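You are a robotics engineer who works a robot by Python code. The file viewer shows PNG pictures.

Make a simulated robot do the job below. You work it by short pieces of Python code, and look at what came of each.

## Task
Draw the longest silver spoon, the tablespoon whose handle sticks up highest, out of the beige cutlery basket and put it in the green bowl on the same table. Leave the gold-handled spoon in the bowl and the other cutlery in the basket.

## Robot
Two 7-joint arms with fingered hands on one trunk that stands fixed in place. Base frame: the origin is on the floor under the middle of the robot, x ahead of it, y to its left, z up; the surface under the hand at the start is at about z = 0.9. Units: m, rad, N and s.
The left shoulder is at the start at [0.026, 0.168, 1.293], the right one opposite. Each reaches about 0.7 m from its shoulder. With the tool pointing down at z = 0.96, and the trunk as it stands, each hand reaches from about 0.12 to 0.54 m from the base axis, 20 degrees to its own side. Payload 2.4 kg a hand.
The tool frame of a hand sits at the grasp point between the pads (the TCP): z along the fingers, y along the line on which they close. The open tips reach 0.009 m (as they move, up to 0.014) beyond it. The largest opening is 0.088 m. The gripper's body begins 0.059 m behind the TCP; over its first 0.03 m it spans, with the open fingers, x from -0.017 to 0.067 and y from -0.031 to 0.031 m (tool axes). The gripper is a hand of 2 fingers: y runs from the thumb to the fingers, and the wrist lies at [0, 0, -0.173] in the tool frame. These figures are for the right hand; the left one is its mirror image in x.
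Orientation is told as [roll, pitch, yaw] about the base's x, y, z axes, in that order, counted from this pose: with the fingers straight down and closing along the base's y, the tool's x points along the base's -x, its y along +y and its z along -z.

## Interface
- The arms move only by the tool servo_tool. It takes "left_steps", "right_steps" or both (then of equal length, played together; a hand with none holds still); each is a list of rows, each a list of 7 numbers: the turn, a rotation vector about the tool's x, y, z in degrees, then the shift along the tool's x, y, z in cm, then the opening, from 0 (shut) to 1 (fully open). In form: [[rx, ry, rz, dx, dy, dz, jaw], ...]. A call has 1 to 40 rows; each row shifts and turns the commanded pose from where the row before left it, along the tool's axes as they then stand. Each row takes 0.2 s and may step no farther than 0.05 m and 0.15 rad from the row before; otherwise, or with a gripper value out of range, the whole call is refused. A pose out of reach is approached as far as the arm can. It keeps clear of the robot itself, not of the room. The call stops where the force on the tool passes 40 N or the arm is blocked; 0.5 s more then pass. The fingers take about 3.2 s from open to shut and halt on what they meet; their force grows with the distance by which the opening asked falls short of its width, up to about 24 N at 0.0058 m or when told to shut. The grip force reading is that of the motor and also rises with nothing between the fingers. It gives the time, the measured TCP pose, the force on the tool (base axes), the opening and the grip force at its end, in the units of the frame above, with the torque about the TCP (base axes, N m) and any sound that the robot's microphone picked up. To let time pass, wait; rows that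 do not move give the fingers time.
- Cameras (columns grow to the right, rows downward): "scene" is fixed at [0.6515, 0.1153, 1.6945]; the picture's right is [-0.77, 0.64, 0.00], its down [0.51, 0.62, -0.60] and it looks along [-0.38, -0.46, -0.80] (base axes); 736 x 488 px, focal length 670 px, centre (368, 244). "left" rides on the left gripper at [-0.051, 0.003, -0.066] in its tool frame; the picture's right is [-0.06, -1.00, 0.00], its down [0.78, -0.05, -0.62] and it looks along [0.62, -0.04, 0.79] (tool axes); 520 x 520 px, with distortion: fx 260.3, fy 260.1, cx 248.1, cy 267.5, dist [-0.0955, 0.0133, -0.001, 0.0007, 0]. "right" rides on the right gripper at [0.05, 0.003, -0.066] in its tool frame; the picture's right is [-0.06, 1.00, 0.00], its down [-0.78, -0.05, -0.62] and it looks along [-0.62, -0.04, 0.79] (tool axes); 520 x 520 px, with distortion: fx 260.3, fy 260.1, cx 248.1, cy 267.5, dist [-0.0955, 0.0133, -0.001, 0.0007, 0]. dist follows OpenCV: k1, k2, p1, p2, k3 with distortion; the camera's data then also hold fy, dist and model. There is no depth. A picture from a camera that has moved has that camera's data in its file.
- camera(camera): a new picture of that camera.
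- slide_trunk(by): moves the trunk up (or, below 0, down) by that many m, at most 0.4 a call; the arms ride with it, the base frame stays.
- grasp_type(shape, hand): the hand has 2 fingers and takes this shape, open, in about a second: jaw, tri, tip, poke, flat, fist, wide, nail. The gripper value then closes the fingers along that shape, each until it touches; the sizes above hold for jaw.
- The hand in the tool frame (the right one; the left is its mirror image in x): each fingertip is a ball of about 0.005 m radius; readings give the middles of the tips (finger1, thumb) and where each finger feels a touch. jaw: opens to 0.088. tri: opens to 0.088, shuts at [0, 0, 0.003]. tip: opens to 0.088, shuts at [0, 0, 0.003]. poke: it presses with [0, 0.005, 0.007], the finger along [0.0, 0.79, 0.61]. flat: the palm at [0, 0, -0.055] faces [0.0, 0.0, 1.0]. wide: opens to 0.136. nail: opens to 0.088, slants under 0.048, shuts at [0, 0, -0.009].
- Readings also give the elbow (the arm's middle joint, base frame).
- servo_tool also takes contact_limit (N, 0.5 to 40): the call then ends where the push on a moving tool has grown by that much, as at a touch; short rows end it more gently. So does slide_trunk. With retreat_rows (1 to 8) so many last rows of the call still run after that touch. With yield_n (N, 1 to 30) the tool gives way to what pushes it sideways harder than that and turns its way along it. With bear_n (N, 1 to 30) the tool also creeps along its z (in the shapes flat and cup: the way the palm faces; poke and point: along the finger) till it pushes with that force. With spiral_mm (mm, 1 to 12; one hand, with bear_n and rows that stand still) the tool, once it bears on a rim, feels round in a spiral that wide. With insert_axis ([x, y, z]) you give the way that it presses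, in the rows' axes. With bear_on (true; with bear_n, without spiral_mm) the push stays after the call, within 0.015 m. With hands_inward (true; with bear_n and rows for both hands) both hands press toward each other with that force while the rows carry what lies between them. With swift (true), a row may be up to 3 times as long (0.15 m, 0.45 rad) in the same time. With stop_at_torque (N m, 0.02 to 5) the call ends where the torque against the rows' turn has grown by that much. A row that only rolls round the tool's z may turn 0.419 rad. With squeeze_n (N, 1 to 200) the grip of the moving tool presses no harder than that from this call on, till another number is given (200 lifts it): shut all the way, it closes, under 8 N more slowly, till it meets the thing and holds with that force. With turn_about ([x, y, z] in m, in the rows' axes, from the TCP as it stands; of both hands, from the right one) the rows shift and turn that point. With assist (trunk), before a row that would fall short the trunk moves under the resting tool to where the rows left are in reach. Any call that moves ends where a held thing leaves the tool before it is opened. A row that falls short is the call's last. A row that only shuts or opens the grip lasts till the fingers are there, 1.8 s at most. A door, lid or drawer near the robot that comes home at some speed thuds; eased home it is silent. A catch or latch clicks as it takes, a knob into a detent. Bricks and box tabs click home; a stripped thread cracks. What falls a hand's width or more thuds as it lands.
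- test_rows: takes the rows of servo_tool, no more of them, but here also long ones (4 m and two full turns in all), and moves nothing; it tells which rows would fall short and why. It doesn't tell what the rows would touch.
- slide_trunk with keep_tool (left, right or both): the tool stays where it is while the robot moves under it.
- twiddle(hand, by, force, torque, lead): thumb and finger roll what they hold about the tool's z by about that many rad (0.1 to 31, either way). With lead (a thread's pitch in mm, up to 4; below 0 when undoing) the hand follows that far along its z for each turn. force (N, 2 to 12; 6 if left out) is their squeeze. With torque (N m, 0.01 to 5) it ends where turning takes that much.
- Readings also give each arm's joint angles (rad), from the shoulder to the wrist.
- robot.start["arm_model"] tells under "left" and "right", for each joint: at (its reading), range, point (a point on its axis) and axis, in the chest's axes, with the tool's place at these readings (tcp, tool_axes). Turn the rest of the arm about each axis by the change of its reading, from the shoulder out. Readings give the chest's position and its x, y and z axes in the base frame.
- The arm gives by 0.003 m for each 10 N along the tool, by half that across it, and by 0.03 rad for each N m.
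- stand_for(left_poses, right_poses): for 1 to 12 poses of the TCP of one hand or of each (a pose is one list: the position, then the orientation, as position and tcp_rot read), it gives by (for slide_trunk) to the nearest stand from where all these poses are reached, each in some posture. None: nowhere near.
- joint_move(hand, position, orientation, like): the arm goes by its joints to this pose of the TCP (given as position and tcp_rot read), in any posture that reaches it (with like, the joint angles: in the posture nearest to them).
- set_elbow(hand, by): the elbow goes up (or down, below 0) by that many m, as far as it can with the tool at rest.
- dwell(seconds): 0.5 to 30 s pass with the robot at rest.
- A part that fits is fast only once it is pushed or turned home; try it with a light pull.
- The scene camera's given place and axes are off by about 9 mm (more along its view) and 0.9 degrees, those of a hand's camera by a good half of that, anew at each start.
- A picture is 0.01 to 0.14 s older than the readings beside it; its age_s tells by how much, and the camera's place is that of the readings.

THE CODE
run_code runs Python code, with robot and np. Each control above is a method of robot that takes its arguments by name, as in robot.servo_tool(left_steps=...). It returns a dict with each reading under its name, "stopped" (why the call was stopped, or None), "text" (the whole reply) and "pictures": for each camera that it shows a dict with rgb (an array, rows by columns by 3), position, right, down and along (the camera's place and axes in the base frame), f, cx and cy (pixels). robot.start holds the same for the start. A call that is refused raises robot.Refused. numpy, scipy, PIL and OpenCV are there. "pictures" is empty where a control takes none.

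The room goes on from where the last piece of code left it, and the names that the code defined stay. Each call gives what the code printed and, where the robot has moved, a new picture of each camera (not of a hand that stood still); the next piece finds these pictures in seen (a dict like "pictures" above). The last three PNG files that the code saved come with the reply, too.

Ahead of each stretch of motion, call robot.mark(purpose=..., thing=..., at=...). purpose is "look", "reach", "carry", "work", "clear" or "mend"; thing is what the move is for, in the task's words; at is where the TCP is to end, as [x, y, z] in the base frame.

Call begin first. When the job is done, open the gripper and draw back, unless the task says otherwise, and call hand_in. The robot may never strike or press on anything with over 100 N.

Request:
begin()

```text
The code runs in /workdir/runs/start0.
t: 0.0
left_position: [0.3035, -0.0034, 1.2459]
left_tcp_rot: [0.002, 0.0, 0.002]
left_contact_force: [0.9, 0.5, -0.4]
left_wrist_torque: [0.0, -0.01, -0.03]
left_grip_width: 0.088
left_finger_force: 0.0
left_shape: jaw
left_fingertips: [[0.0005, 0.0489, 0.0029], [-0.0006, -0.0506, 0.0025]]
left_joint angles: [1.881, 0.382, -1.401, 1.908, -1.227, 1.735, 0.009]
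left_elbow: [0.2731, 0.2438, 1.3712]
right_position: [0.326, -0.3553, 1.1869]
right_tcp_rot: [0.002, 0.002, 0.001]
right_contact_force: [-0.4, 0.1, 0.2]
right_wrist_torque: [0.02, 0.0, -0.02]
right_grip_width: 0.088
right_finger_force: 0.0
right_shape: jaw
right_fingertips: [[0.0003, 0.0493, 0.0044], [-0.0003, -0.0492, 0.0035]]
right_joint angles: [0.892, 1.306, -0.478, 1.859, -1.63, 2.005, 2.016]
right_elbow: [0.1034, -0.4221, 1.257]
trunk travel left (down, up): [-0.522, 0.328]
chest position: [0.0103, -0.0011, 1.2935]
chest axes: [[0.9996, 0.0001, -0.0276], [0.0, 1.0, 0.0014], [0.0276, -0.0014, 0.9996]]
at 0 s; pictures: scene, right, left
```

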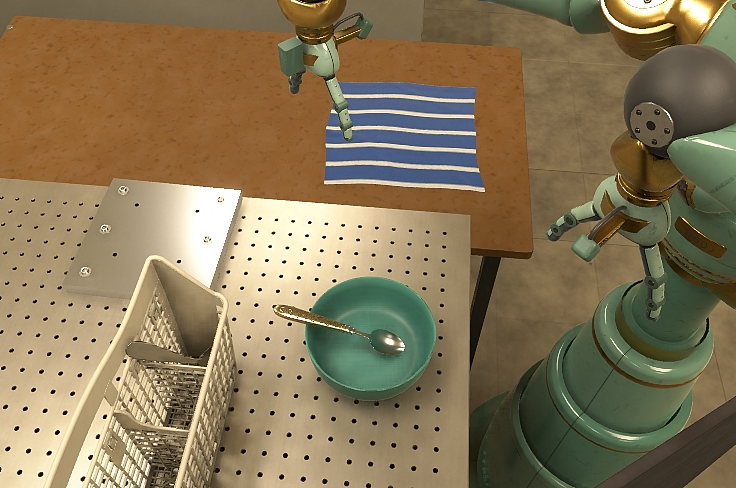

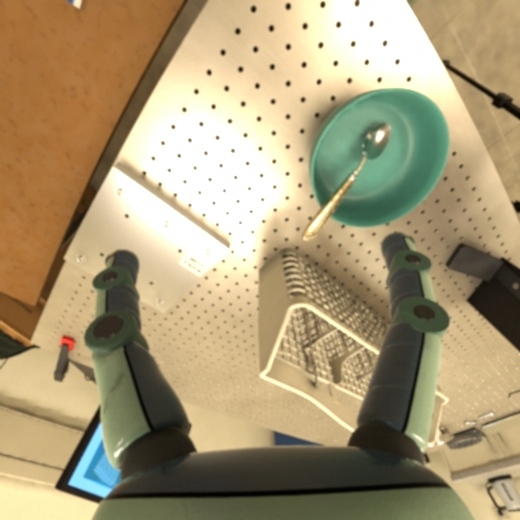

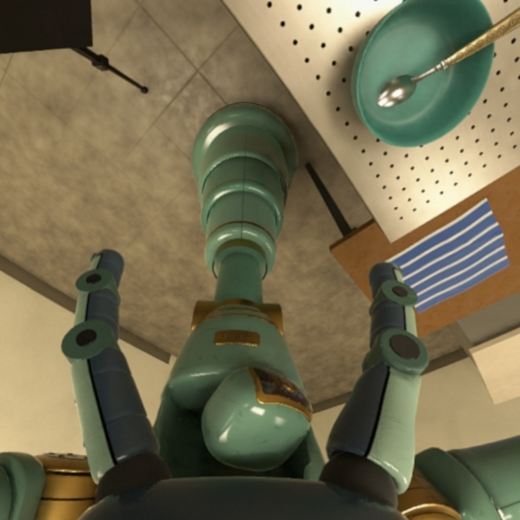

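```python
from PIL import Image
import json
S=robot.start
print(S.keys())
for k,p in S['pictures'].items():
    print(k,{a:(b if a!='rgb' else b.shape) for a,b in p.items()})
print(json.dumps(S['arm_model'],default=lambda o:np.array(o).tolist()))
def crop(p,box,sc,name):
    im=Image.fromarray(p['rgb']).crop(box)
    im=im.resize((int(im.width*sc),int(im.height*sc)),Image.LANCZOS); im.save(name)
P0=S['pictures']
crop(P0['scene'],(30,240,270,488),4,'a.png')
crop(P0['right'],(240,230,460,460),4,'b.png')
crop(P0['scene'],(0,0,736,488),2,'c.png')
```

```text
dict_keys(['stopped', 'text', 't', 'left_position', 'left_tcp_rot', 'left_contact_force', 'left_wrist_torque', 'left_grip_width', 'left_finger_force', 'left_shape', 'left_fingertips', 'left_joint angles', 'left_elbow', 'right_position', 'right_tcp_rot', 'right_contact_force', 'right_wrist_torque', 'right_grip_width', 'right_finger_force', 'right_shape', 'right_fingertips', 'right_joint angles', 'right_elbow', 'trunk travel left (down, up)', 'chest position', 'chest axes', 'pictures', 'arm_model'])
scene {'position': array([0.6515, 0.1153, 1.6945]), 'right': array([-0.7679,  0.6406,  0.    ]), 'down': array([ 0.5142,  0.6164, -0.5964]), 'along': array([-0.382 , -0.458 , -0.8027]), 'f': 670.4, 'cx': 368.0, 'cy': 244.0, 'age_s': 0.071, 'rgb': (488, 736, 3)}
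right {'position': array([ 0.2754, -0.3516,  1.2525]), 'right': array([6.180e-02, 9.981e-01, 7.000e-04]), 'down': array([ 0.7847, -0.0491,  0.6179]), 'along': array([ 0.6167, -0.0376, -0.7862]), 'f': 260.3, 'cx': 248.1, 'cy': 267.5, 'fy': 260.1, 'dist': array([-0.0955,  0.0133, -0.001 ,  0.0007,  0.    ]), 'model': 'radial', 'age_s': 0.023, 'rgb': (520, 520, 3)}
left {'position': array([3.5350e-01, 5.0000e-04, 1.3116e+00]), 'right': array([ 0.0632, -0.998 , -0.002 ]), 'down': array([-0.7841, -0.051 ,  0.6185]), 'along': array([-0.6173, -0.0375, -0.7858]), 'f': 260.3, 'cx': 248.1, 'cy': 267.5, 'fy': 260.1, 'dist': array([-0.0955,  0.0133, -0.001 ,  0.0007,  0.    ]), 'model': 'radial', 'age_s': 0.028, 'rgb': (520, 520, 3)}
{"left": {"at": [1.88129, 0.3817, -1.40202, 1.90834, -1.22697, 1.73468, 0.00803], "range": [[-1.15192, 2.96706], [-0.40143, 2.56563], [-2.56563, 2.56563], [0.03491, 2.51327], [-2.86234, 2.86234], [-2.00713, 2.00713], [-3.00197, 3.00197]], "point": [[0.0162, 0.1055, 0.0002], [0.0162, 0.1696, 0.0001], [0.0878, 0.1999, 0.0233], [0.2631, 0.2453, 0.0849], [0.2877, 0.1679, 0.1079], [0.2858, 0.0005, 0.1358], [0.2874, 0.0004, 0.0808]], "axis": [[0.0, -1.0, 0.0014], [-0.3084, 0.0013, 0.9513], [-0.8828, -0.3729, -0.2856], [0.3635, -0.1572, -0.9182], [0.0116, 0.9863, -0.1643], [0.9995, -0.0068, 0.0298], [-0.0297, 0.0015, 0.9996]], "slides": [false, false, false, false, false, false, false], "tcp": [0.2909, 0.0002, -0.0372], "tool_axes": [[-0.9996, -0.0013, -0.0297], [-0.0012, 1.0, -0.0015], [0.0297, -0.0015, -0.9996]]}, "right": {"at": [0.89239, 1.30481, -0.47752, 1.85895, -1.62926, 2.00608, 2.01516], "range": [[-1.15192, 2.96706], [-0.40143, 2.56563], [-2.56563, 2.56563], [0.03491, 2.51327], [-2.86234, 2.86234], [-2.00713, 2.00713], [-3.00197, 3.00197]], "point":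 [[0.0162, -0.1019, 0.0005], [0.0162, -0.166, 0.0006], [0.0328, -0.2443, -0.0127], [0.0964, -0.4236, -0.0321], [0.1732, -0.4169, 0.0024], [0.31, -0.3506, 0.0779], [0.3116, -0.3507, 0.0229]], "axis": [[0.0, -1.0, 0.0014], [-0.6253, -0.0011, -0.7804], [0.2051, -0.9651, -0.163], [-0.3814, -0.2322, 0.8948], [0.8059, 0.3906, 0.4449], [-0.4297, 0.9029, -0.0143], [0.0294, -0.0019, -0.9996]], "slides": [false, false, false, false, false, false, false], "tcp": [0.3151, -0.3509, -0.0951], "tool_axes": [[-0.9996, 0.0, -0.0294], [0.0001, 1.0, -0.0019], [0.0294, -0.0019, -0.9996]]}}
at 0 s; pictures: a.png, b.png, c.png
```

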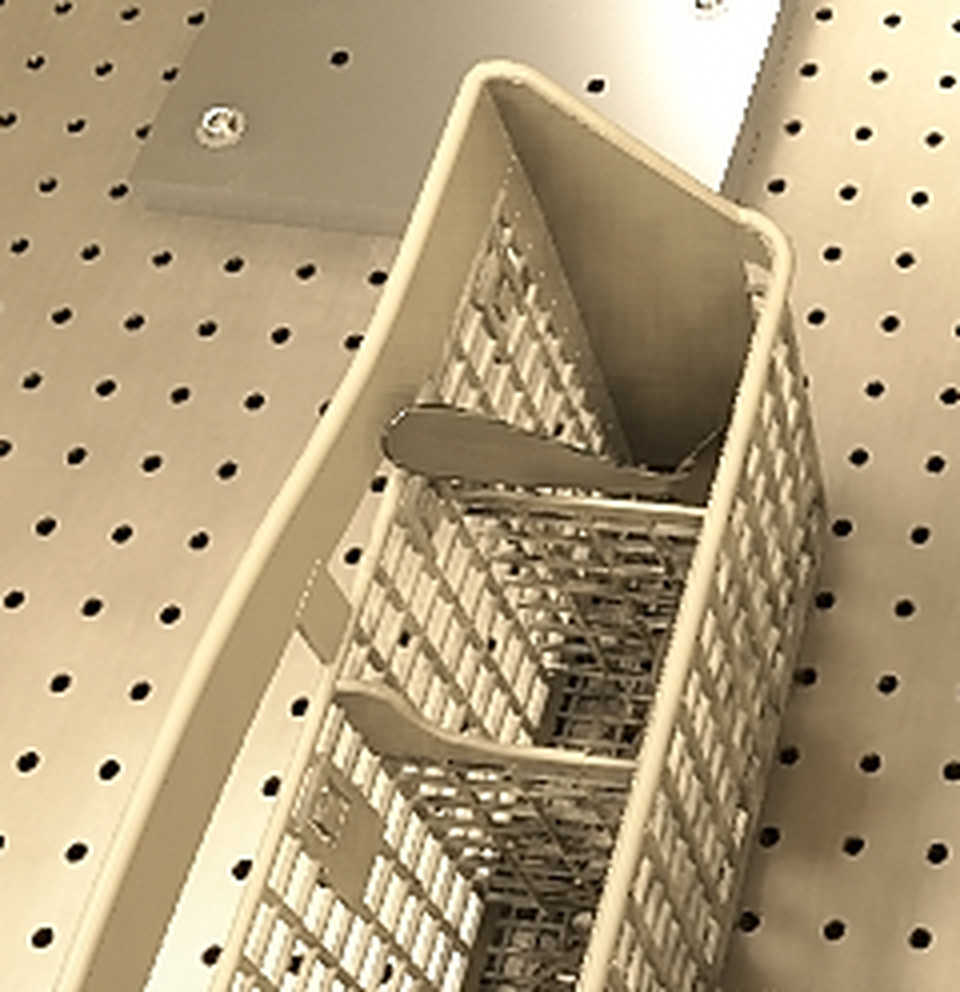

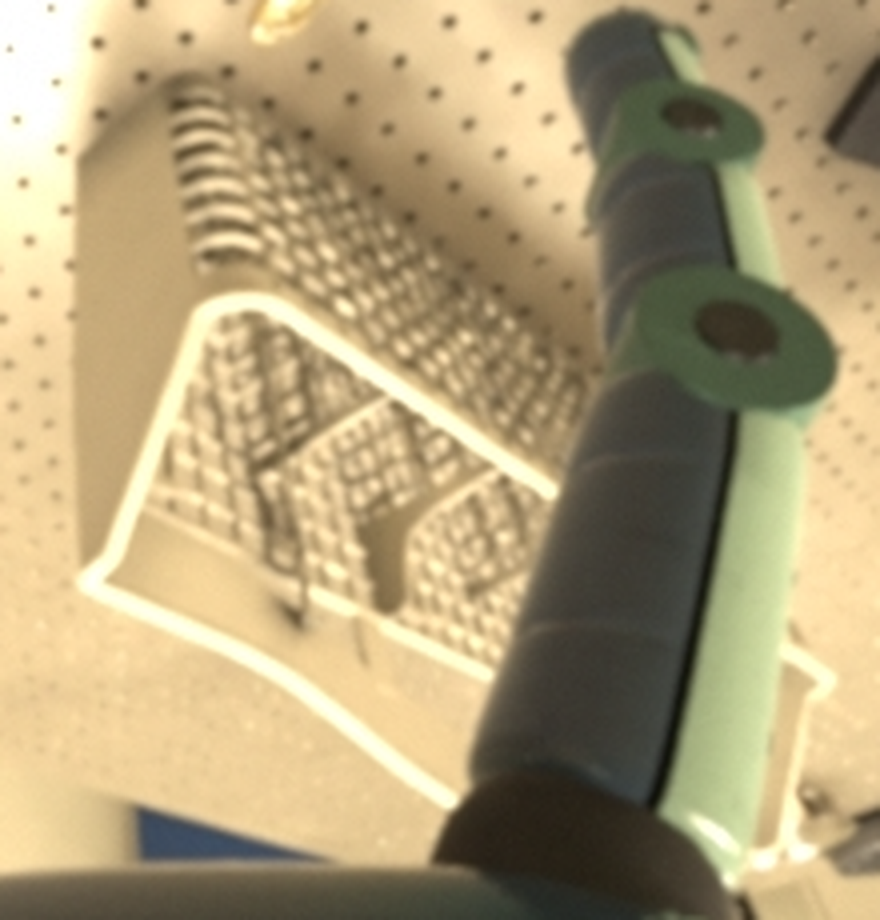

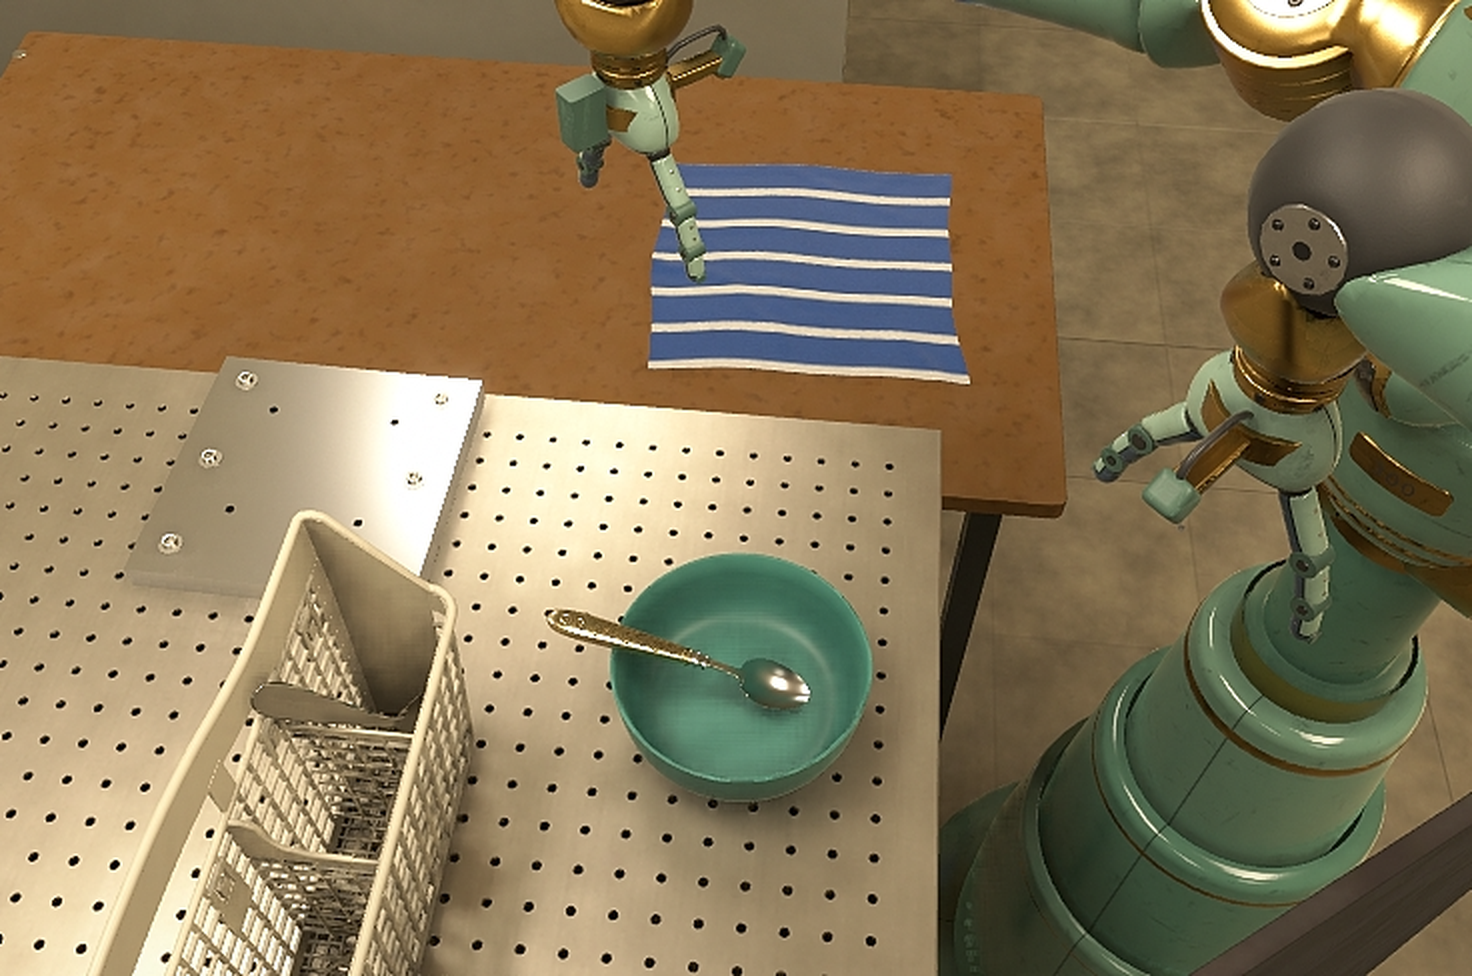

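```python
import cv2
from scipy.spatial.transform import Rotation as Rot
np.set_printoptions(precision=4,suppress=True)
def ray(p,uv):
    if 'dist' in p:
        K=np.array([[p['f'],0,p['cx']],[0,p['fy'],p['cy']],[0,0,1]])
        x,y=cv2.undistortPointsIter(np.array([[uv]],float),K,np.array(p['dist']),None,None,(3,100,1e-9))[0,0]
    else:
        x=(uv[0]-p['cx'])/p['f'];y=(uv[1]-p['cy'])/p['f']
    d=x*np.array(p['right'])+y*np.array(p['down'])+np.array(p['along'])
    return np.array(p['position']),d/np.linalg.norm(d)
def proj(p,X):
    X=np.atleast_2d(X)-p['position']
    c=np.stack([X@p['right'],X@p['down'],X@p['along']],1)
    K=np.array([[p['f'],0,p['cx']],[0,p.get('fy',p['f']),p['cy']],[0,0,1]])
    uv,_=cv2.projectPoints(c,np.zeros(3),np.zeros(3),K,np.array(p.get('dist',np.zeros(5)),float))
    return uv[:,0].squeeze()
def tri(obs):
    A=np.zeros((3,3));b=np.zeros(3)
    rs=[ray(p,uv) for p,uv in obs]
    for o,d in rs:
        M=np.eye(3)-np.outer(d,d);A+=M;b+=M@o
    X=np.linalg.solve(A,b)
    return X,[round(float(np.linalg.norm(np.cross(X-o,d))),4) for o,d in rs]
def onz(p,uv,z):
    o,d=ray(p,uv);return o+d*(z-o[2])/d[2]
sc,ri,le=P0['scene'],P0['right'],P0['left']
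print('gold tip',tri([(sc,(273,310)),(ri,(305,240))]))
print('gold bowl tip',tri([(sc,(405,347)),(ri,(386,123)),(le,(378,103))]))
print('basket high corner',tri([(sc,(153,257)),(ri,(262,375))]))
print('basket low corner',tri([(sc,(224,298)),(ri,(295,306))]))
print('plate corner',tri([(sc,(241,190)),(ri,(114,166))]))
print('plate corner',tri([(sc,(113,179)),(ri,(65,259))]))
print('handle tip',tri([(sc,(126,349)),(ri,(315,387))]))
print('divider tip',tri([(sc,(115,413)),(ri,(337,382))]))
pics=[robot.camera(camera='right')['pictures']['right'] for i in range(8)]
avg=dict(pics[0]);avg['rgb']=np.mean([p['rgb'] for p in pics],0).astype(np.uint8)
crop(avg,(250,280,390,430),7,'a.png')
crop(avg,(380,330,520,500),6,'b.png')
pics=[robot.camera(camera='scene')['pictures']['scene'] for i in range(8)]
avs=dict(pics[0]);avs['rgb']=np.mean([p['rgb'] for p in pics],0).astype(np.uint8)
crop(avs,(90,310,240,488),7,'c.png')
```

```text
gold tip (array([ 0.4614, -0.2923,  0.9684]), [0.0044, 0.0044])
gold bowl tip (array([ 0.3366, -0.1812,  0.8924]), [0.0051, 0.0025, 0.0046])
basket high corner (array([ 0.5586, -0.3561,  1.0989]), [0.0043, 0.0043])
basket low corner (array([ 0.514 , -0.3091,  1.0311]), [0.0012, 0.0012])
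plate corner (array([ 0.363 , -0.535 ,  0.9121]), [0.0016, 0.0016])
plate corner (array([ 0.5051, -0.68  ,  0.9134]), [0.0022, 0.0022])
handle tip (array([ 0.6327, -0.2843,  1.0807]), [0.0057, 0.0057])
divider tip (array([ 0.673 , -0.2419,  1.0558]), [0.0075, 0.0075])
at 0 s; pictures: a.png, b.png, c.png
```

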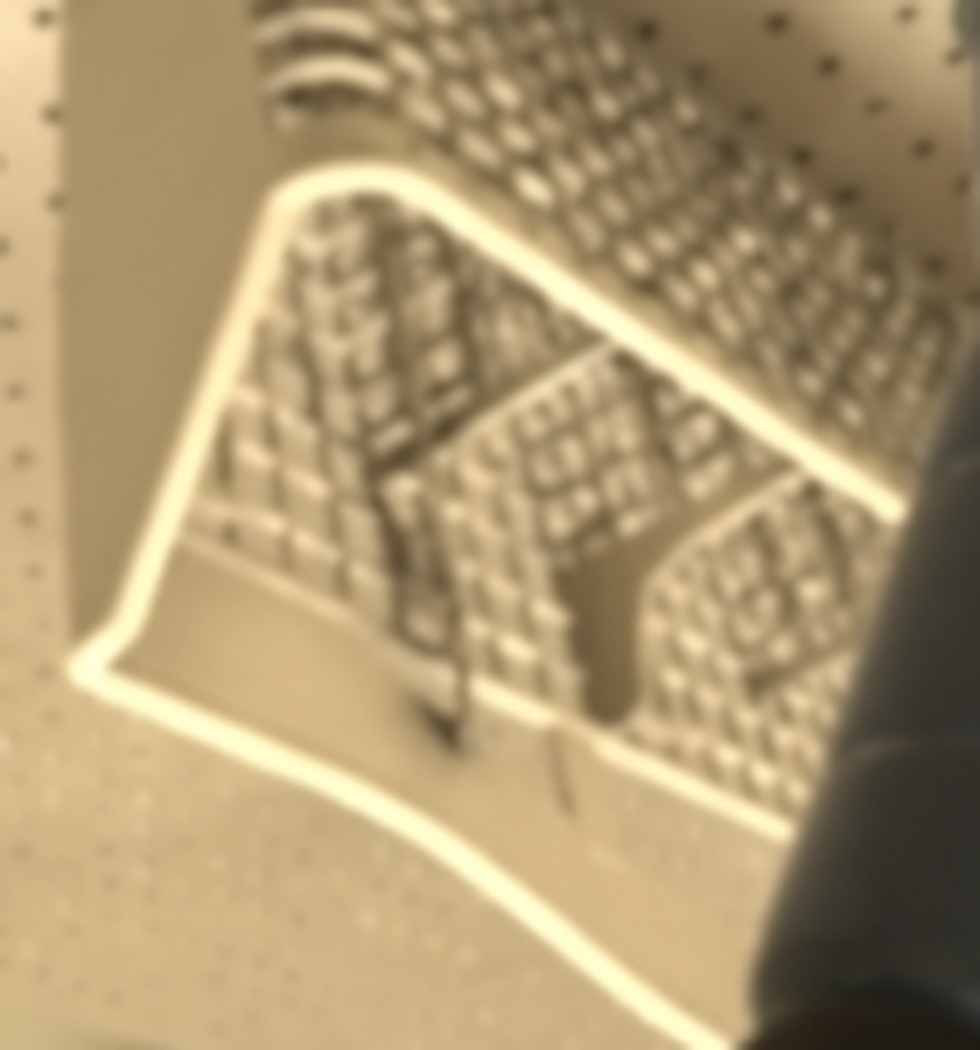

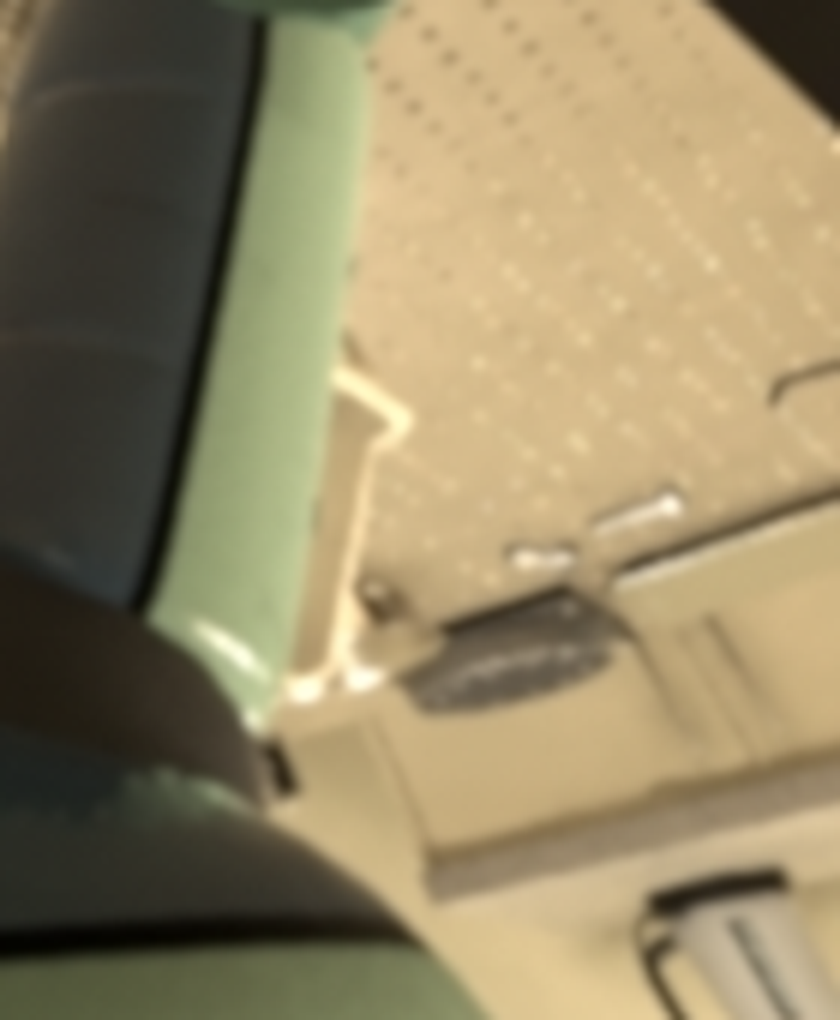

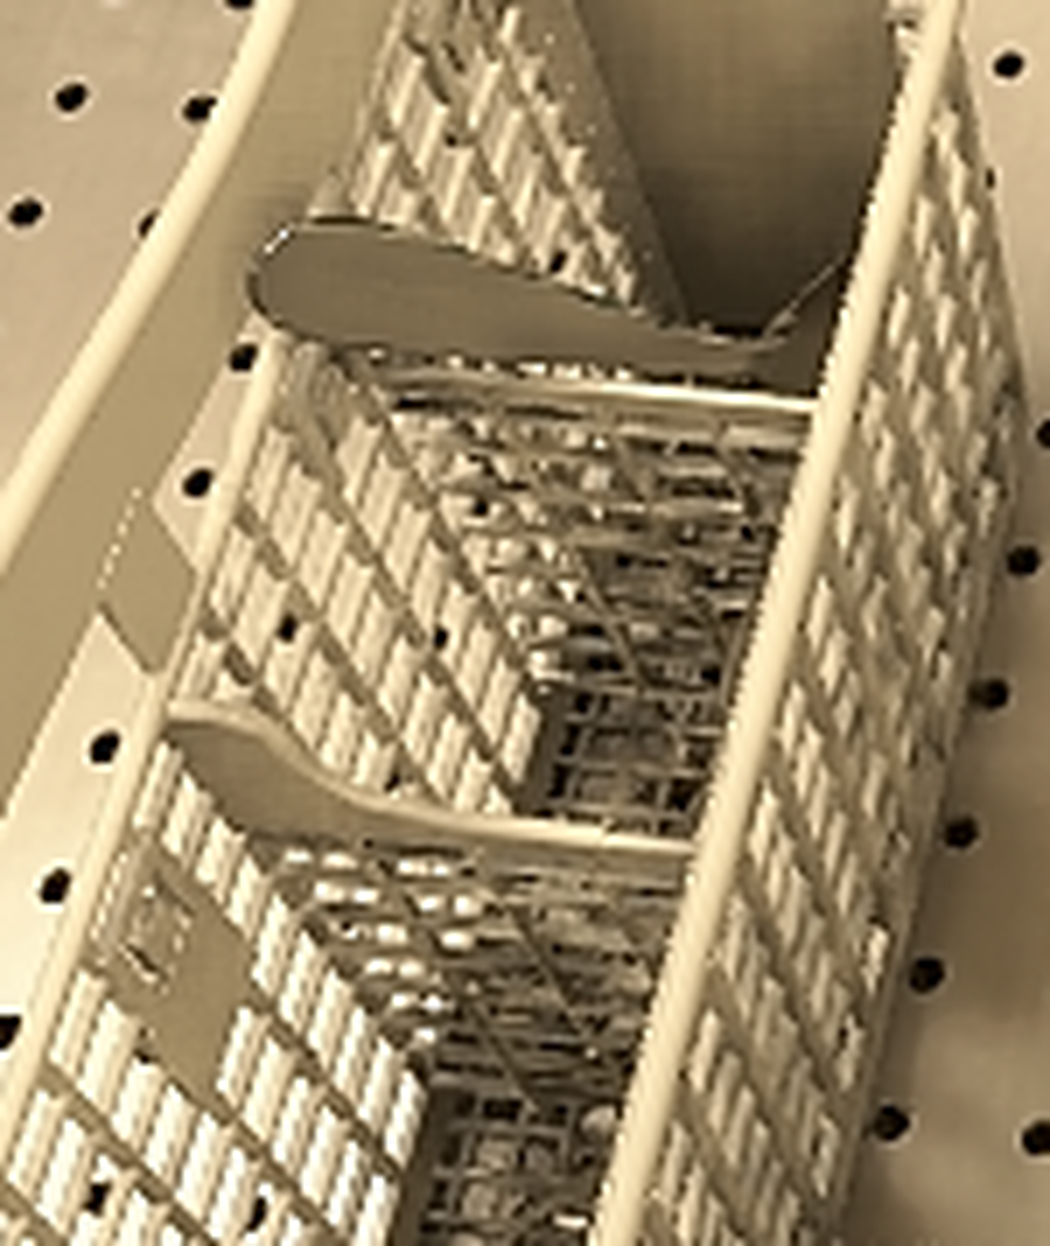

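```python
from scipy import ndimage as ndi
from PIL import ImageDraw
def getavg(cam,n=8):
    pics=[robot.camera(camera=cam)['pictures'][cam] for i in range(n)]
    a=dict(pics[0]);a['rgb']=np.mean([p['rgb'] for p in pics],0).round().astype(np.uint8);return a
avl=getavg('left');avr=avg
def holes(p,sig=1.6,thr=0.25,minbg=130):
    g=p['rgb'].astype(float).mean(2)
    bg=ndi.median_filter(g,13)
    d=(bg-g)/np.maximum(bg,1)
    s=ndi.gaussian_filter(d,1.0)
    mx=(s==ndi.maximum_filter(s,7))&(s>thr)&(bg>minbg)
    out=[]
    for y,x in zip(*np.nonzero(mx)):
        if x<7 or y<7 or x>=g.shape[1]-7 or y>=g.shape[0]-7: continue
        w=d[y-6:y+7,x-6:x+7];yy,xx=np.mgrid[-6:7,-6:7];r=np.hypot(xx,yy)
        if np.abs(w[(r>5)&(r<6.5)]).max()>0.15: continue
        ww=np.clip(w-0.3*w.max(),0,None)*(r<5)
        out.append((x+(ww*xx).sum()/ww.sum(),y+(ww*yy).sum()/ww.sum()))
    return np.array(out)
H={'scene':holes(avs,minbg=110),'right':holes(avr,thr=0.18),'left':holes(avl)}
AV={'scene':avs,'right':avr,'left':avl}
im=Image.new('RGB',(1400,1400),'white');dr=ImageDraw.Draw(im)
for k,c in zip(H,['red','blue','green']):
    print(k,len(H[k]))
    for uv in H[k]:
        X=onz(AV[k],uv,0.895)
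        u=(X[0]-0.1)*1600;v=(0.1-X[1])*1600
        dr.ellipse([u-3,v-3,u+3,v+3],fill=c)
im.save('a.png')
```

```text
scene 200
right 145
left 55
at 0 s; pictures: a.png
```

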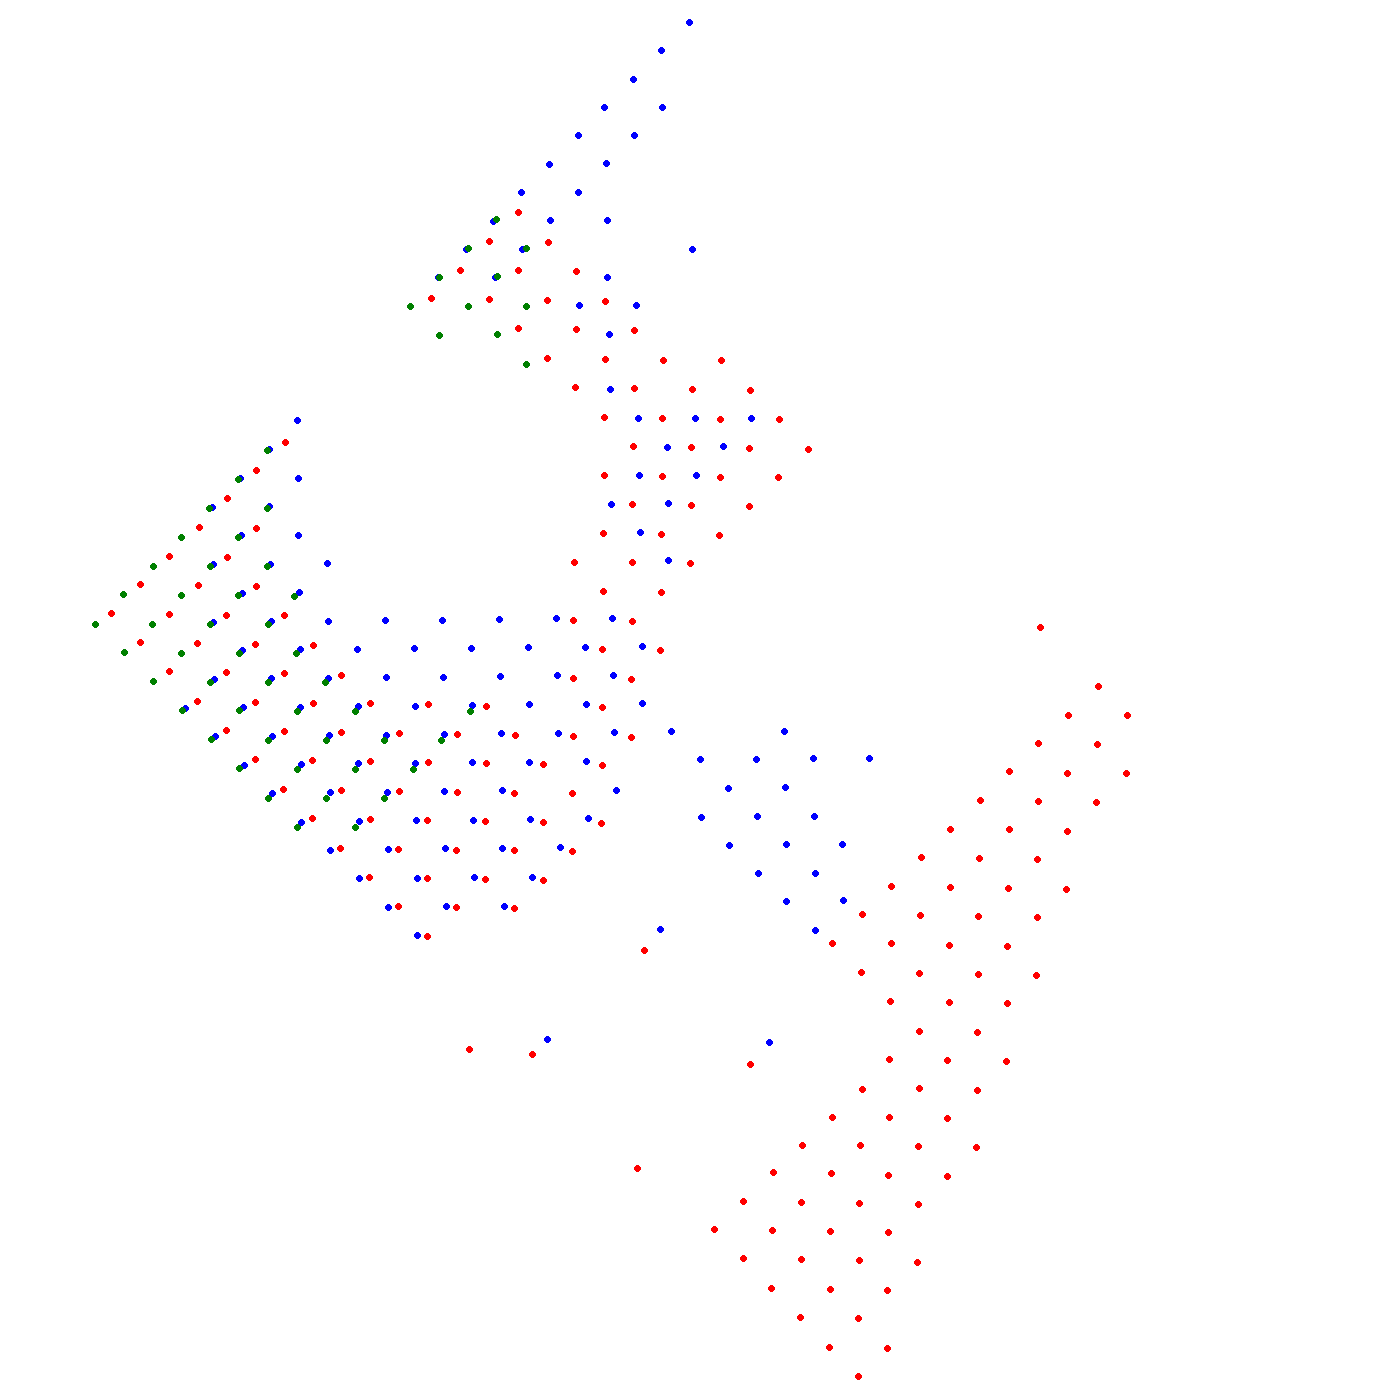

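```python
from scipy.optimize import least_squares
def corr(p,c):
    # c: rotvec, shift in the camera's own axes
    R=np.stack([p['right'],p['down'],p['along']],1)
    U,_,Vt=np.linalg.svd(R);R=U@Vt
    R2=R@Rot.from_rotvec(c[:3]).as_matrix()
    q=dict(p);q['position']=np.array(p['position'])+R@c[3:6]
    q['right'],q['down'],q['along']=R2.T
    return q
e1=np.array([1,1])/2**.5;e2=np.array([1,-1])/2**.5
IDX={}
for k,o in [('scene',(111,613)),('right',(98,623)),('left',(95,624))]:
    XY=np.array([onz(AV[k],uv,0.895)[:2] for uv in H[k]])
    O=np.array([o[0]/1600+0.1,0.1-o[1]/1600])
    ij=np.stack([(XY-O)@e1,(XY-O)@e2],1)/0.0255
    for rad in [7,10,13,17,22,28,40]:
        r=np.round(ij);ok=(np.linalg.norm(ij,axis=1)<rad)&(np.abs(ij-r).max(1)<0.17)
        Hm,_=cv2.findHomography(XY[ok],r[ok],cv2.RANSAC,0.08)
        ij=cv2.perspectiveTransform(XY[None],Hm)[0]
    r=np.round(ij);ok=np.abs(ij-r).max(1)<0.05
    IDX[k]=(r[ok],H[k][ok]);print(k,ok.sum(),len(ok))
def grid(g,ij):
    a=g[3];u=np.array([np.cos(a),np.sin(a),0]);v=np.array([np.sin(a),-np.cos(a),0])
    return g[:3]+g[4]*(ij[:,:1]*u+ij[:,1:]*v)
names=['scene','right','left']
sig={'scene':np.array([.01]*3+[.005,.005,.009]),'right':np.array([.006]*3+[.003,.003,.005]),'left':np.array([.006]*3+[.003,.003,.005])}
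def res(x):
    r=[]
    for i,k in enumerate(names):
        c=x[5+6*i:11+6*i]
        r.append(((proj(corr(AV[k],c),grid(x[:5],IDX[k][0]))-IDX[k][1])/0.5).ravel());r.append(c/sig[k])
    return np.concatenate(r)
x0=np.r_[0.16,-0.29,0.895,np.pi/4,0.0254,np.zeros(18)]
sol=least_squares(res,x0,x_scale=0.01);x=sol.x
print(x[:5],x[5:].reshape(3,6),np.std(sol.fun))
C={k:x[5+6*i:11+6*i] for i,k in enumerate(names)};G=x[:5]
R0=np.diag([-1.,1,-1])
def Rtool(rpy): return Rot.from_euler('xyz',rpy).as_matrix()@R0
def tipsW(r,h):
    return np.array(r[h+'_position'])+np.array(r[h+'_fingertips'])@Rtool(r[h+'_tcp_rot']).T
tiles=[]
for k,h in [('scene','right'),('scene','left'),('right','right'),('left','left')]:
    q=corr(AV[k],C[k])
    for X in tipsW(S,h):
        uv=proj(q,X);rr=0.005*q['f']/((X-q['position'])@q['along'])
        b=(int(uv[0])-30,int(uv[1])-30,int(uv[0])+30,int(uv[1])+30)
        im=Image.fromarray(q['rgb']).crop(b).resize((360,360),Image.LANCZOS);dr=ImageDraw.Draw(im)
        u,v=(uv-b[:2]+.5)*6;dr.ellipse([u-rr*6,v-rr*6,u+rr*6,v+rr*6],outline='red');tiles.append(im)
        print(k,h,uv)
im=Image.new('RGB',(1440,720))
for i,t in enumerate(tiles): im.paste(t,(i%4*360,i//4*360))
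im.save('a.png')
```

```text
scene 195 200
right 140 145
left 55 55
[ 0.1616 -0.2892  0.8981  0.7897  0.0255] [[ 0.0127 -0.0051 -0.013   0.0085  0.0044  0.0086]
 [-0.0088 -0.      0.009  -0.0025  0.0003 -0.0056]
 [-0.0067 -0.0026 -0.0011  0.0002 -0.0024 -0.0052]] 0.23811393459617497
scene right [346.6858 134.7837]
scene right [293.2012  87.8965]
scene left [648.5813 311.2763]
scene left [549.8217 233.1293]
right right [391.9283 246.1709]
right right [119.9068 265.037 ]
left left [111.1908 258.2969]
left left [390.7689 270.3792]
at 0 s; pictures: a.png
```

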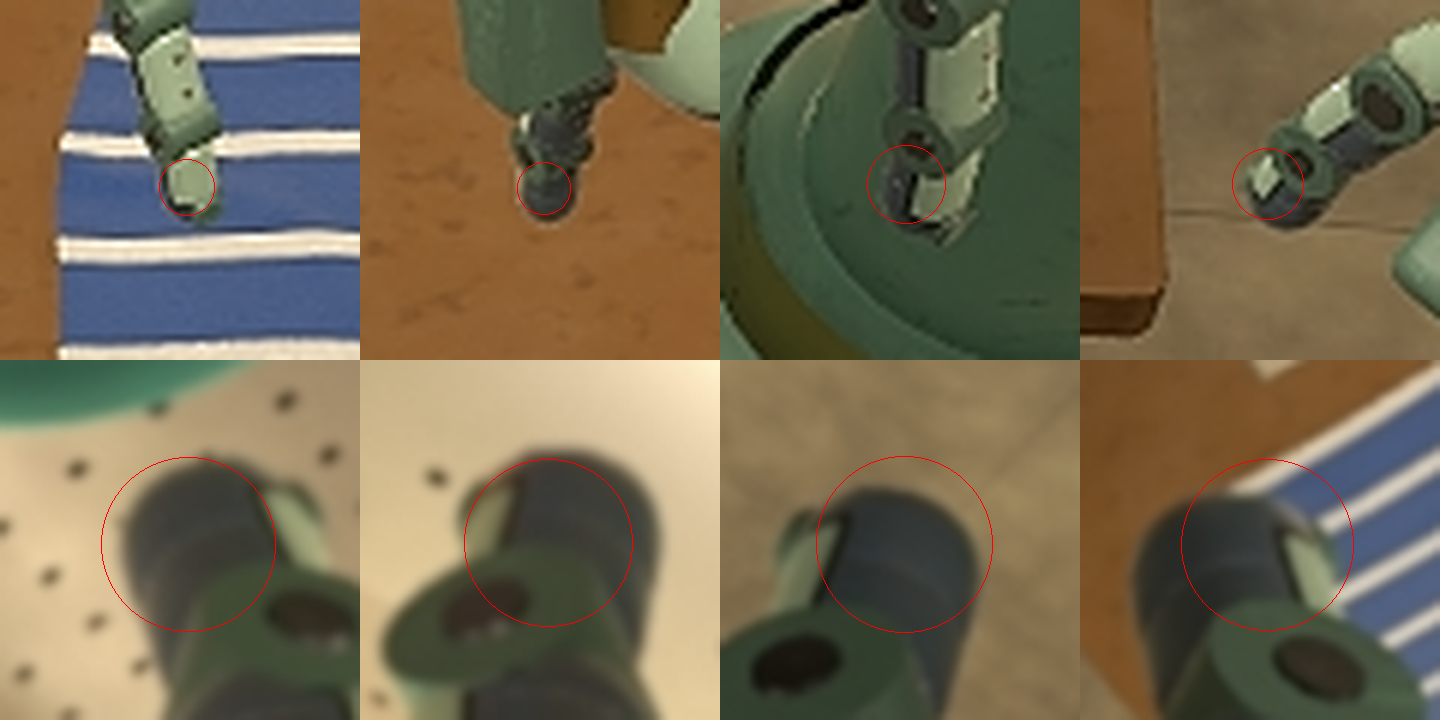

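```python
sc,ri,le=[corr(AV[k],C[k]) for k in names]
def s7(u,v): return (90+u/7-.5,310+v/7-.5)
def r7(u,v): return (250+u/7-.5,280+v/7-.5)
print('gold tip',tri([(sc,(272.5,309.5)),(ri,(304,240))]))
print('gold bowl tip',tri([(sc,(405,347)),(ri,(386,123)),(le,(378,103))]))
print('basket high corner',tri([(sc,(152,257)),(ri,r7(80,668))]))
print('basket low corner',tri([(sc,(224,298)),(ri,r7(340,178))]))
print('handle tip',tri([(sc,s7(250,275)),(ri,r7(445,750))]))
print('divider2 tip',tri([(sc,s7(168,712)),(ri,r7(615,722))]))
print('divider2 bend',tri([(sc,s7(350,797)),(ri,r7(650,580))]))
# bowl rim
rim={'scene':[(305.5,333),(371,277),(436,333),(371,392),(325,292),(415,293),(325,375),(417,375)]}
def fitrim():
    pts=[]
    for q,l in [(sc,[(305.5,333),(370,277),(436,333),(371,391.5)]),(ri,[(395,89),(448.5,140),(362,226),(427,195)])]:
        pts+= [(q,uv) for uv in l]
    f=lambda b:[np.linalg.norm(onz(q,uv,b[2])[:2]-b[:2])-b[3] for q,uv in pts]
    s=least_squares(f,[.37,-.2,.95,.08]);print(s.x,s.fun);return s.x
bowl=fitrim()
# epipolar lines of the handle's edges
def overlay(q,box,s,name,lines=(),pts=()):
    im=Image.fromarray(q['rgb']).crop(box);im=im.resize((int(im.width*s),int(im.height*s)),Image.LANCZOS);dr=ImageDraw.Draw(im)
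    for L,c in lines:
        uv=(np.atleast_2d(proj(q,np.array(L)))-box[:2]+.5)*s;dr.line([tuple(a) for a in uv],fill=c)
    for X,c in pts:
        u,v=(proj(q,np.array(X))-box[:2]+.5)*s;dr.ellipse([u-3,v-3,u+3,v+3],outline=c)
    im.save(name)
pts=[]
for uv,c in [((250,275),'red'),((330,218),'blue'),((330,342),'green'),((730,362),'magenta')]:
    for z in np.arange(0.94,1.11,0.01): pts.append((onz(sc,s7(*uv),z),c))
overlay(ri,(250,250,390,410),7,'a.png',pts=pts)
for z in [0.94,0.96,0.98]: print('neck',onz(sc,s7(730,362),z))
print('front rim',onz(sc,(178,487),1.03),onz(sc,(226,305),1.03),onz(ri,(447,399),1.03))
print('back rim',onz(sc,(85,487),1.05),onz(sc,s7(270,350),1.05))
print('handle',onz(sc,(46,487),1.12),onz(sc,(100,365),1.115))
```

```text
gold tip (array([ 0.457 , -0.2933,  0.9761]), [0.0004, 0.0004])
gold bowl tip (array([ 0.3355, -0.1808,  0.9012]), [0.0015, 0.0006, 0.0009])
basket high corner (array([ 0.5544, -0.3569,  1.1032]), [0.001, 0.001])
basket low corner (array([ 0.5086, -0.3065,  1.0383]), [0.0015, 0.0015])
handle tip (array([ 0.6273, -0.2858,  1.0854]), [0.0012, 0.0012])
divider2 tip (array([ 0.6661, -0.2419,  1.0644]), [0.0012, 0.0012])
divider2 bend (array([ 0.6526, -0.2293,  1.0377]), [0.0011, 0.0011])
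[ 0.3739 -0.2036  0.954   0.081 ] [ 0.0002  0.0006  0.0005  0.0004 -0.0009 -0.0002 -0.0007  0.0001]
neck [ 0.5651 -0.3137  0.94  ]
neck [ 0.5672 -0.3021  0.96  ]
neck [ 0.5693 -0.2904  0.98  ]
front rim [ 0.6546 -0.1534  1.03  ] [ 0.5095 -0.3008  1.03  ] [0.8574 0.0464 1.03  ]
back rim [ 0.7215 -0.1995  1.05  ] [ 0.6294 -0.2949  1.05  ]
handle [ 0.738  -0.1847  1.12  ] [ 0.654  -0.2637  1.115 ]
at 0 s; pictures: a.png
```

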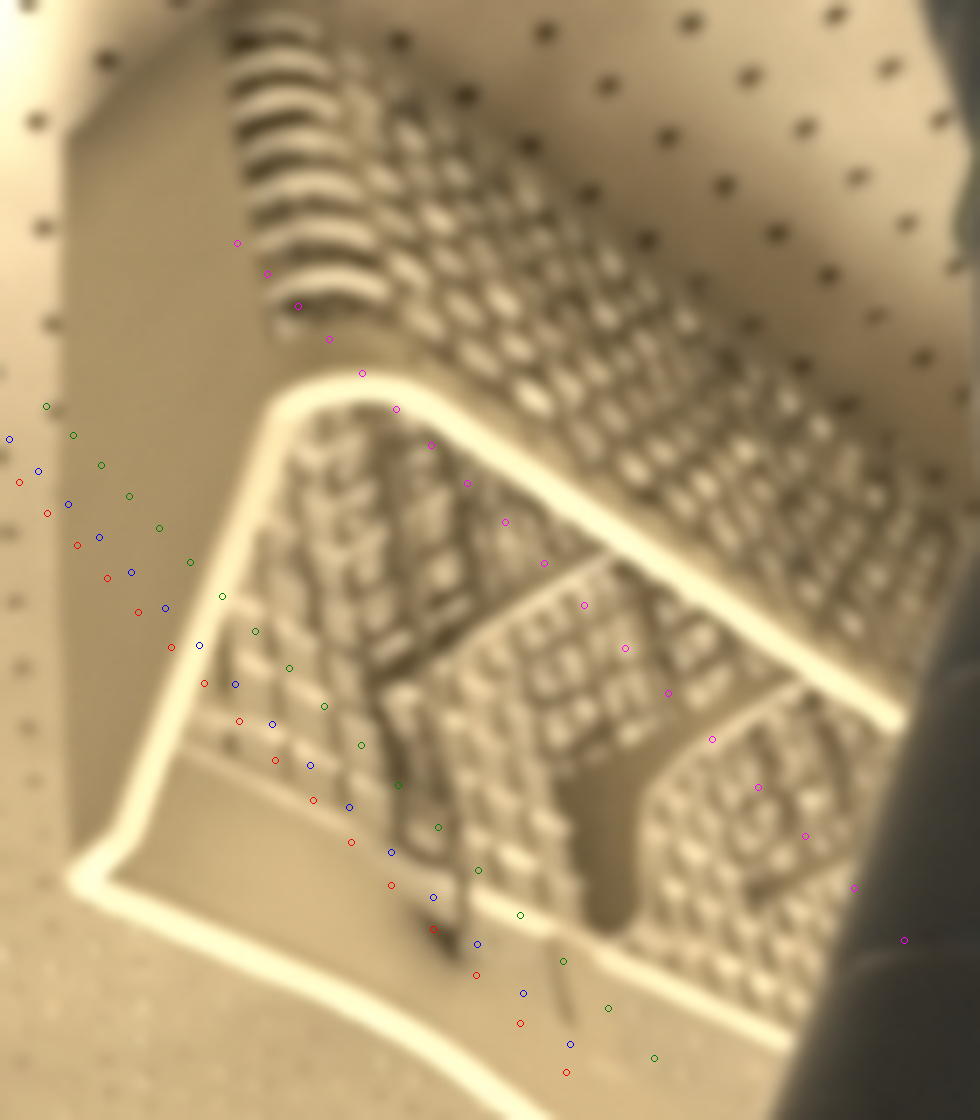

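```python
def nz(v): v=np.array(v,float);return v/np.linalg.norm(v)
def rpy(R): return Rot.from_matrix(R@R0.T).as_euler('xyz')
def pose(p,R): return [float(a) for a in np.r_[p,rpy(R)]]
tip=np.array([.6273,-.2858,1.0854]);u=nz([.454,.079,.887]);W=nz([.556,.756,-.352]);W=nz(W-u*(W@u));N=np.cross(u,W)
def graspR(u,W,phi):
    N=np.cross(u,W);f=np.radians(phi);z=-(np.cos(f)*u+np.sin(f)*N);return np.stack([np.cross(W,z),W,z],1)
def row(p0,Ra,p1,Rb,j): return [float(a) for a in np.r_[np.degrees(Rot.from_matrix(Ra.T@Rb).as_rotvec()),100*Ra.T@(np.array(p1)-p0),j]]
p0=np.array(S['right_position']);Rs=Rtool(S['right_tcp_rot'])
g=tip-0.03*u
for phi in [35,45,55,65,75]:
    R=graspR(u,W,phi)
    r=robot.stand_for(right_poses=[pose(g,R)])
    print(phi,rpy(R),r['text'])
    print('   ',robot.test_rows(right_steps=[row(p0,Rs,g,R,.5)])['text'])
```

```text
35 [-0.3726 -0.2674 -0.5312] by: None
    right hand would fall short: row 1 (row 1: the arm is stretched; short by 0.071 m and 0.157 rad; no clear posture reaches the last pose from here; with assist the robot looks for a place from which the rows are in reach)
right fingertips at the last pose, as now bent (base frame): [[0.64, -0.251, 1.039], [0.585, -0.325, 1.075]]
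45 [-0.3965 -0.4293 -0.4616] by: None
    right hand would fall short: row 1 (row 1: the arm is stretched; short by 0.045 m and 0.105 rad; no clear posture reaches the last pose from here; with assist the robot looks for a place from which the rows are in reach)
right fingertips at the last pose, as now bent (base frame): [[0.64, -0.252, 1.039], [0.586, -0.325, 1.075]]
55 [-0.436  -0.589  -0.3809] by: None
    right hand would fall short: row 1 (row 1: the arm is stretched; short by 0.022 m and 0.052 rad; the last pose is in reach with the trunk moved by -0.15 m; with assist the robot looks for a place from which the rows are in reach)
right fingertips at the last pose, as now bent (base frame): [[0.641, -0.252, 1.04], [0.586, -0.325, 1.075]]
65 [-0.498 -0.745 -0.281] by: None
    every row is in reach
right fingertips at the last pose, as now bent (base frame): [[0.641, -0.252, 1.04], [0.586, -0.325, 1.075]]
75 [-0.5955 -0.8944 -0.1481] by: -0.2
    every row is in reach
right fingertips at the last pose, as now bent (base frame): [[0.642, -0.252, 1.041], [0.587, -0.325, 1.076]]
at 0 s; pictures: scene
```

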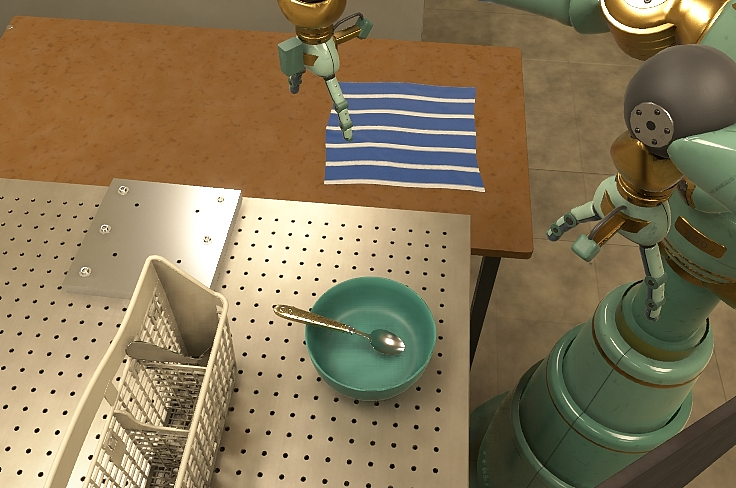

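```python
from scipy.interpolate import CubicSpline
from scipy.spatial.transform import RotationSpline
cur={'p':p0.copy(),'R':Rs.copy(),'j':1.0}
def path(wps,n,j=None,start=None):
    st=start or cur
    Ps=np.array([st['p']]+[w[0] for w in wps]);Rr=Rot.from_matrix(np.array([st['R']]+[w[1] for w in wps]))
    d=np.linalg.norm(np.diff(Ps,axis=0),axis=1)+0.1*(Rr[:-1].inv()*Rr[1:]).magnitude()
    s=np.r_[0,np.cumsum(d)]/d.sum()
    cs=CubicSpline(s,Ps,bc_type='natural');rs=RotationSpline(s,Rr)
    t=np.linspace(0,1,n+1);t=0.35*t+0.65*(3*t*t-2*t**3)
    PP=cs(t);RR=rs(t).as_matrix();j=st['j'] if j is None else j
    return [row(PP[i],RR[i],PP[i+1],RR[i+1],st['j']+(j-st['j'])*(i+1)/n) for i in range(n)],PP,RR
def go(wps,n,j=None,**kw):
    global last
    rows,PP,RR=path(wps,n,j)
    last=robot.servo_tool(right_steps=rows,**kw);print(short(last))
    cur.update(p=PP[-1],R=RR[-1],j=rows[-1][6])
    if last['stopped']: cur.update(p=np.array(last['right_position']),R=Rtool(last['right_tcp_rot']))
    return last
def short(r): return '\n'.join(l for l in r['text'].split('\n') if not l.startswith('left_'))
w1=(np.array([.48,-.265,1.21]),Rtool([-0.12,-0.6,0]))
t=robot.test_rows(right_steps=path([w1],10,.5)[0])['text'];print(t)
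if 'every row' in t:
    robot.mark(purpose='reach',thing='longest silver spoon',at=[float(a) for a in g])
    go([w1],10,.5)
    V1=getavg('right');crop(V1,(100,0,520,300),3.5,'a.png')
```

```text
every row is in reach
right fingertips at the last pose, as now bent (base frame): [[0.484, -0.214, 1.203], [0.477, -0.312, 1.214]]
t: 2.5
right_position: [0.4796, -0.263, 1.209]
right_tcp_rot: [-0.12, -0.595, -0.001]
right_contact_force: [1.0, -0.2, -0.6]
right_wrist_torque: [-0.01, 0.0, 0.05]
right_grip_width: 0.0429
right_finger_force: 0.0
right_shape: jaw
right_fingertips: [[0.0, 0.0258, 0.003], [-0.0008, -0.0279, 0.0035]]
right_joint angles: [1.176, 0.92, -0.77, 1.806, -2.222, 1.674, 2.204]
right_elbow: [0.1977, -0.3736, 1.2363]
right joints allow a turn about the tool's z of: [1.222, -5.411]
trunk travel left (down, up): [-0.522, 0.328]
chest position: [0.0116, -0.002, 1.2926]
chest axes: [[0.9996, 0.0, -0.0281], [0.0, 1.0, 0.0009], [0.0281, -0.0009, 0.9996]]
at 2 s; pictures: scene, right, a.png
```

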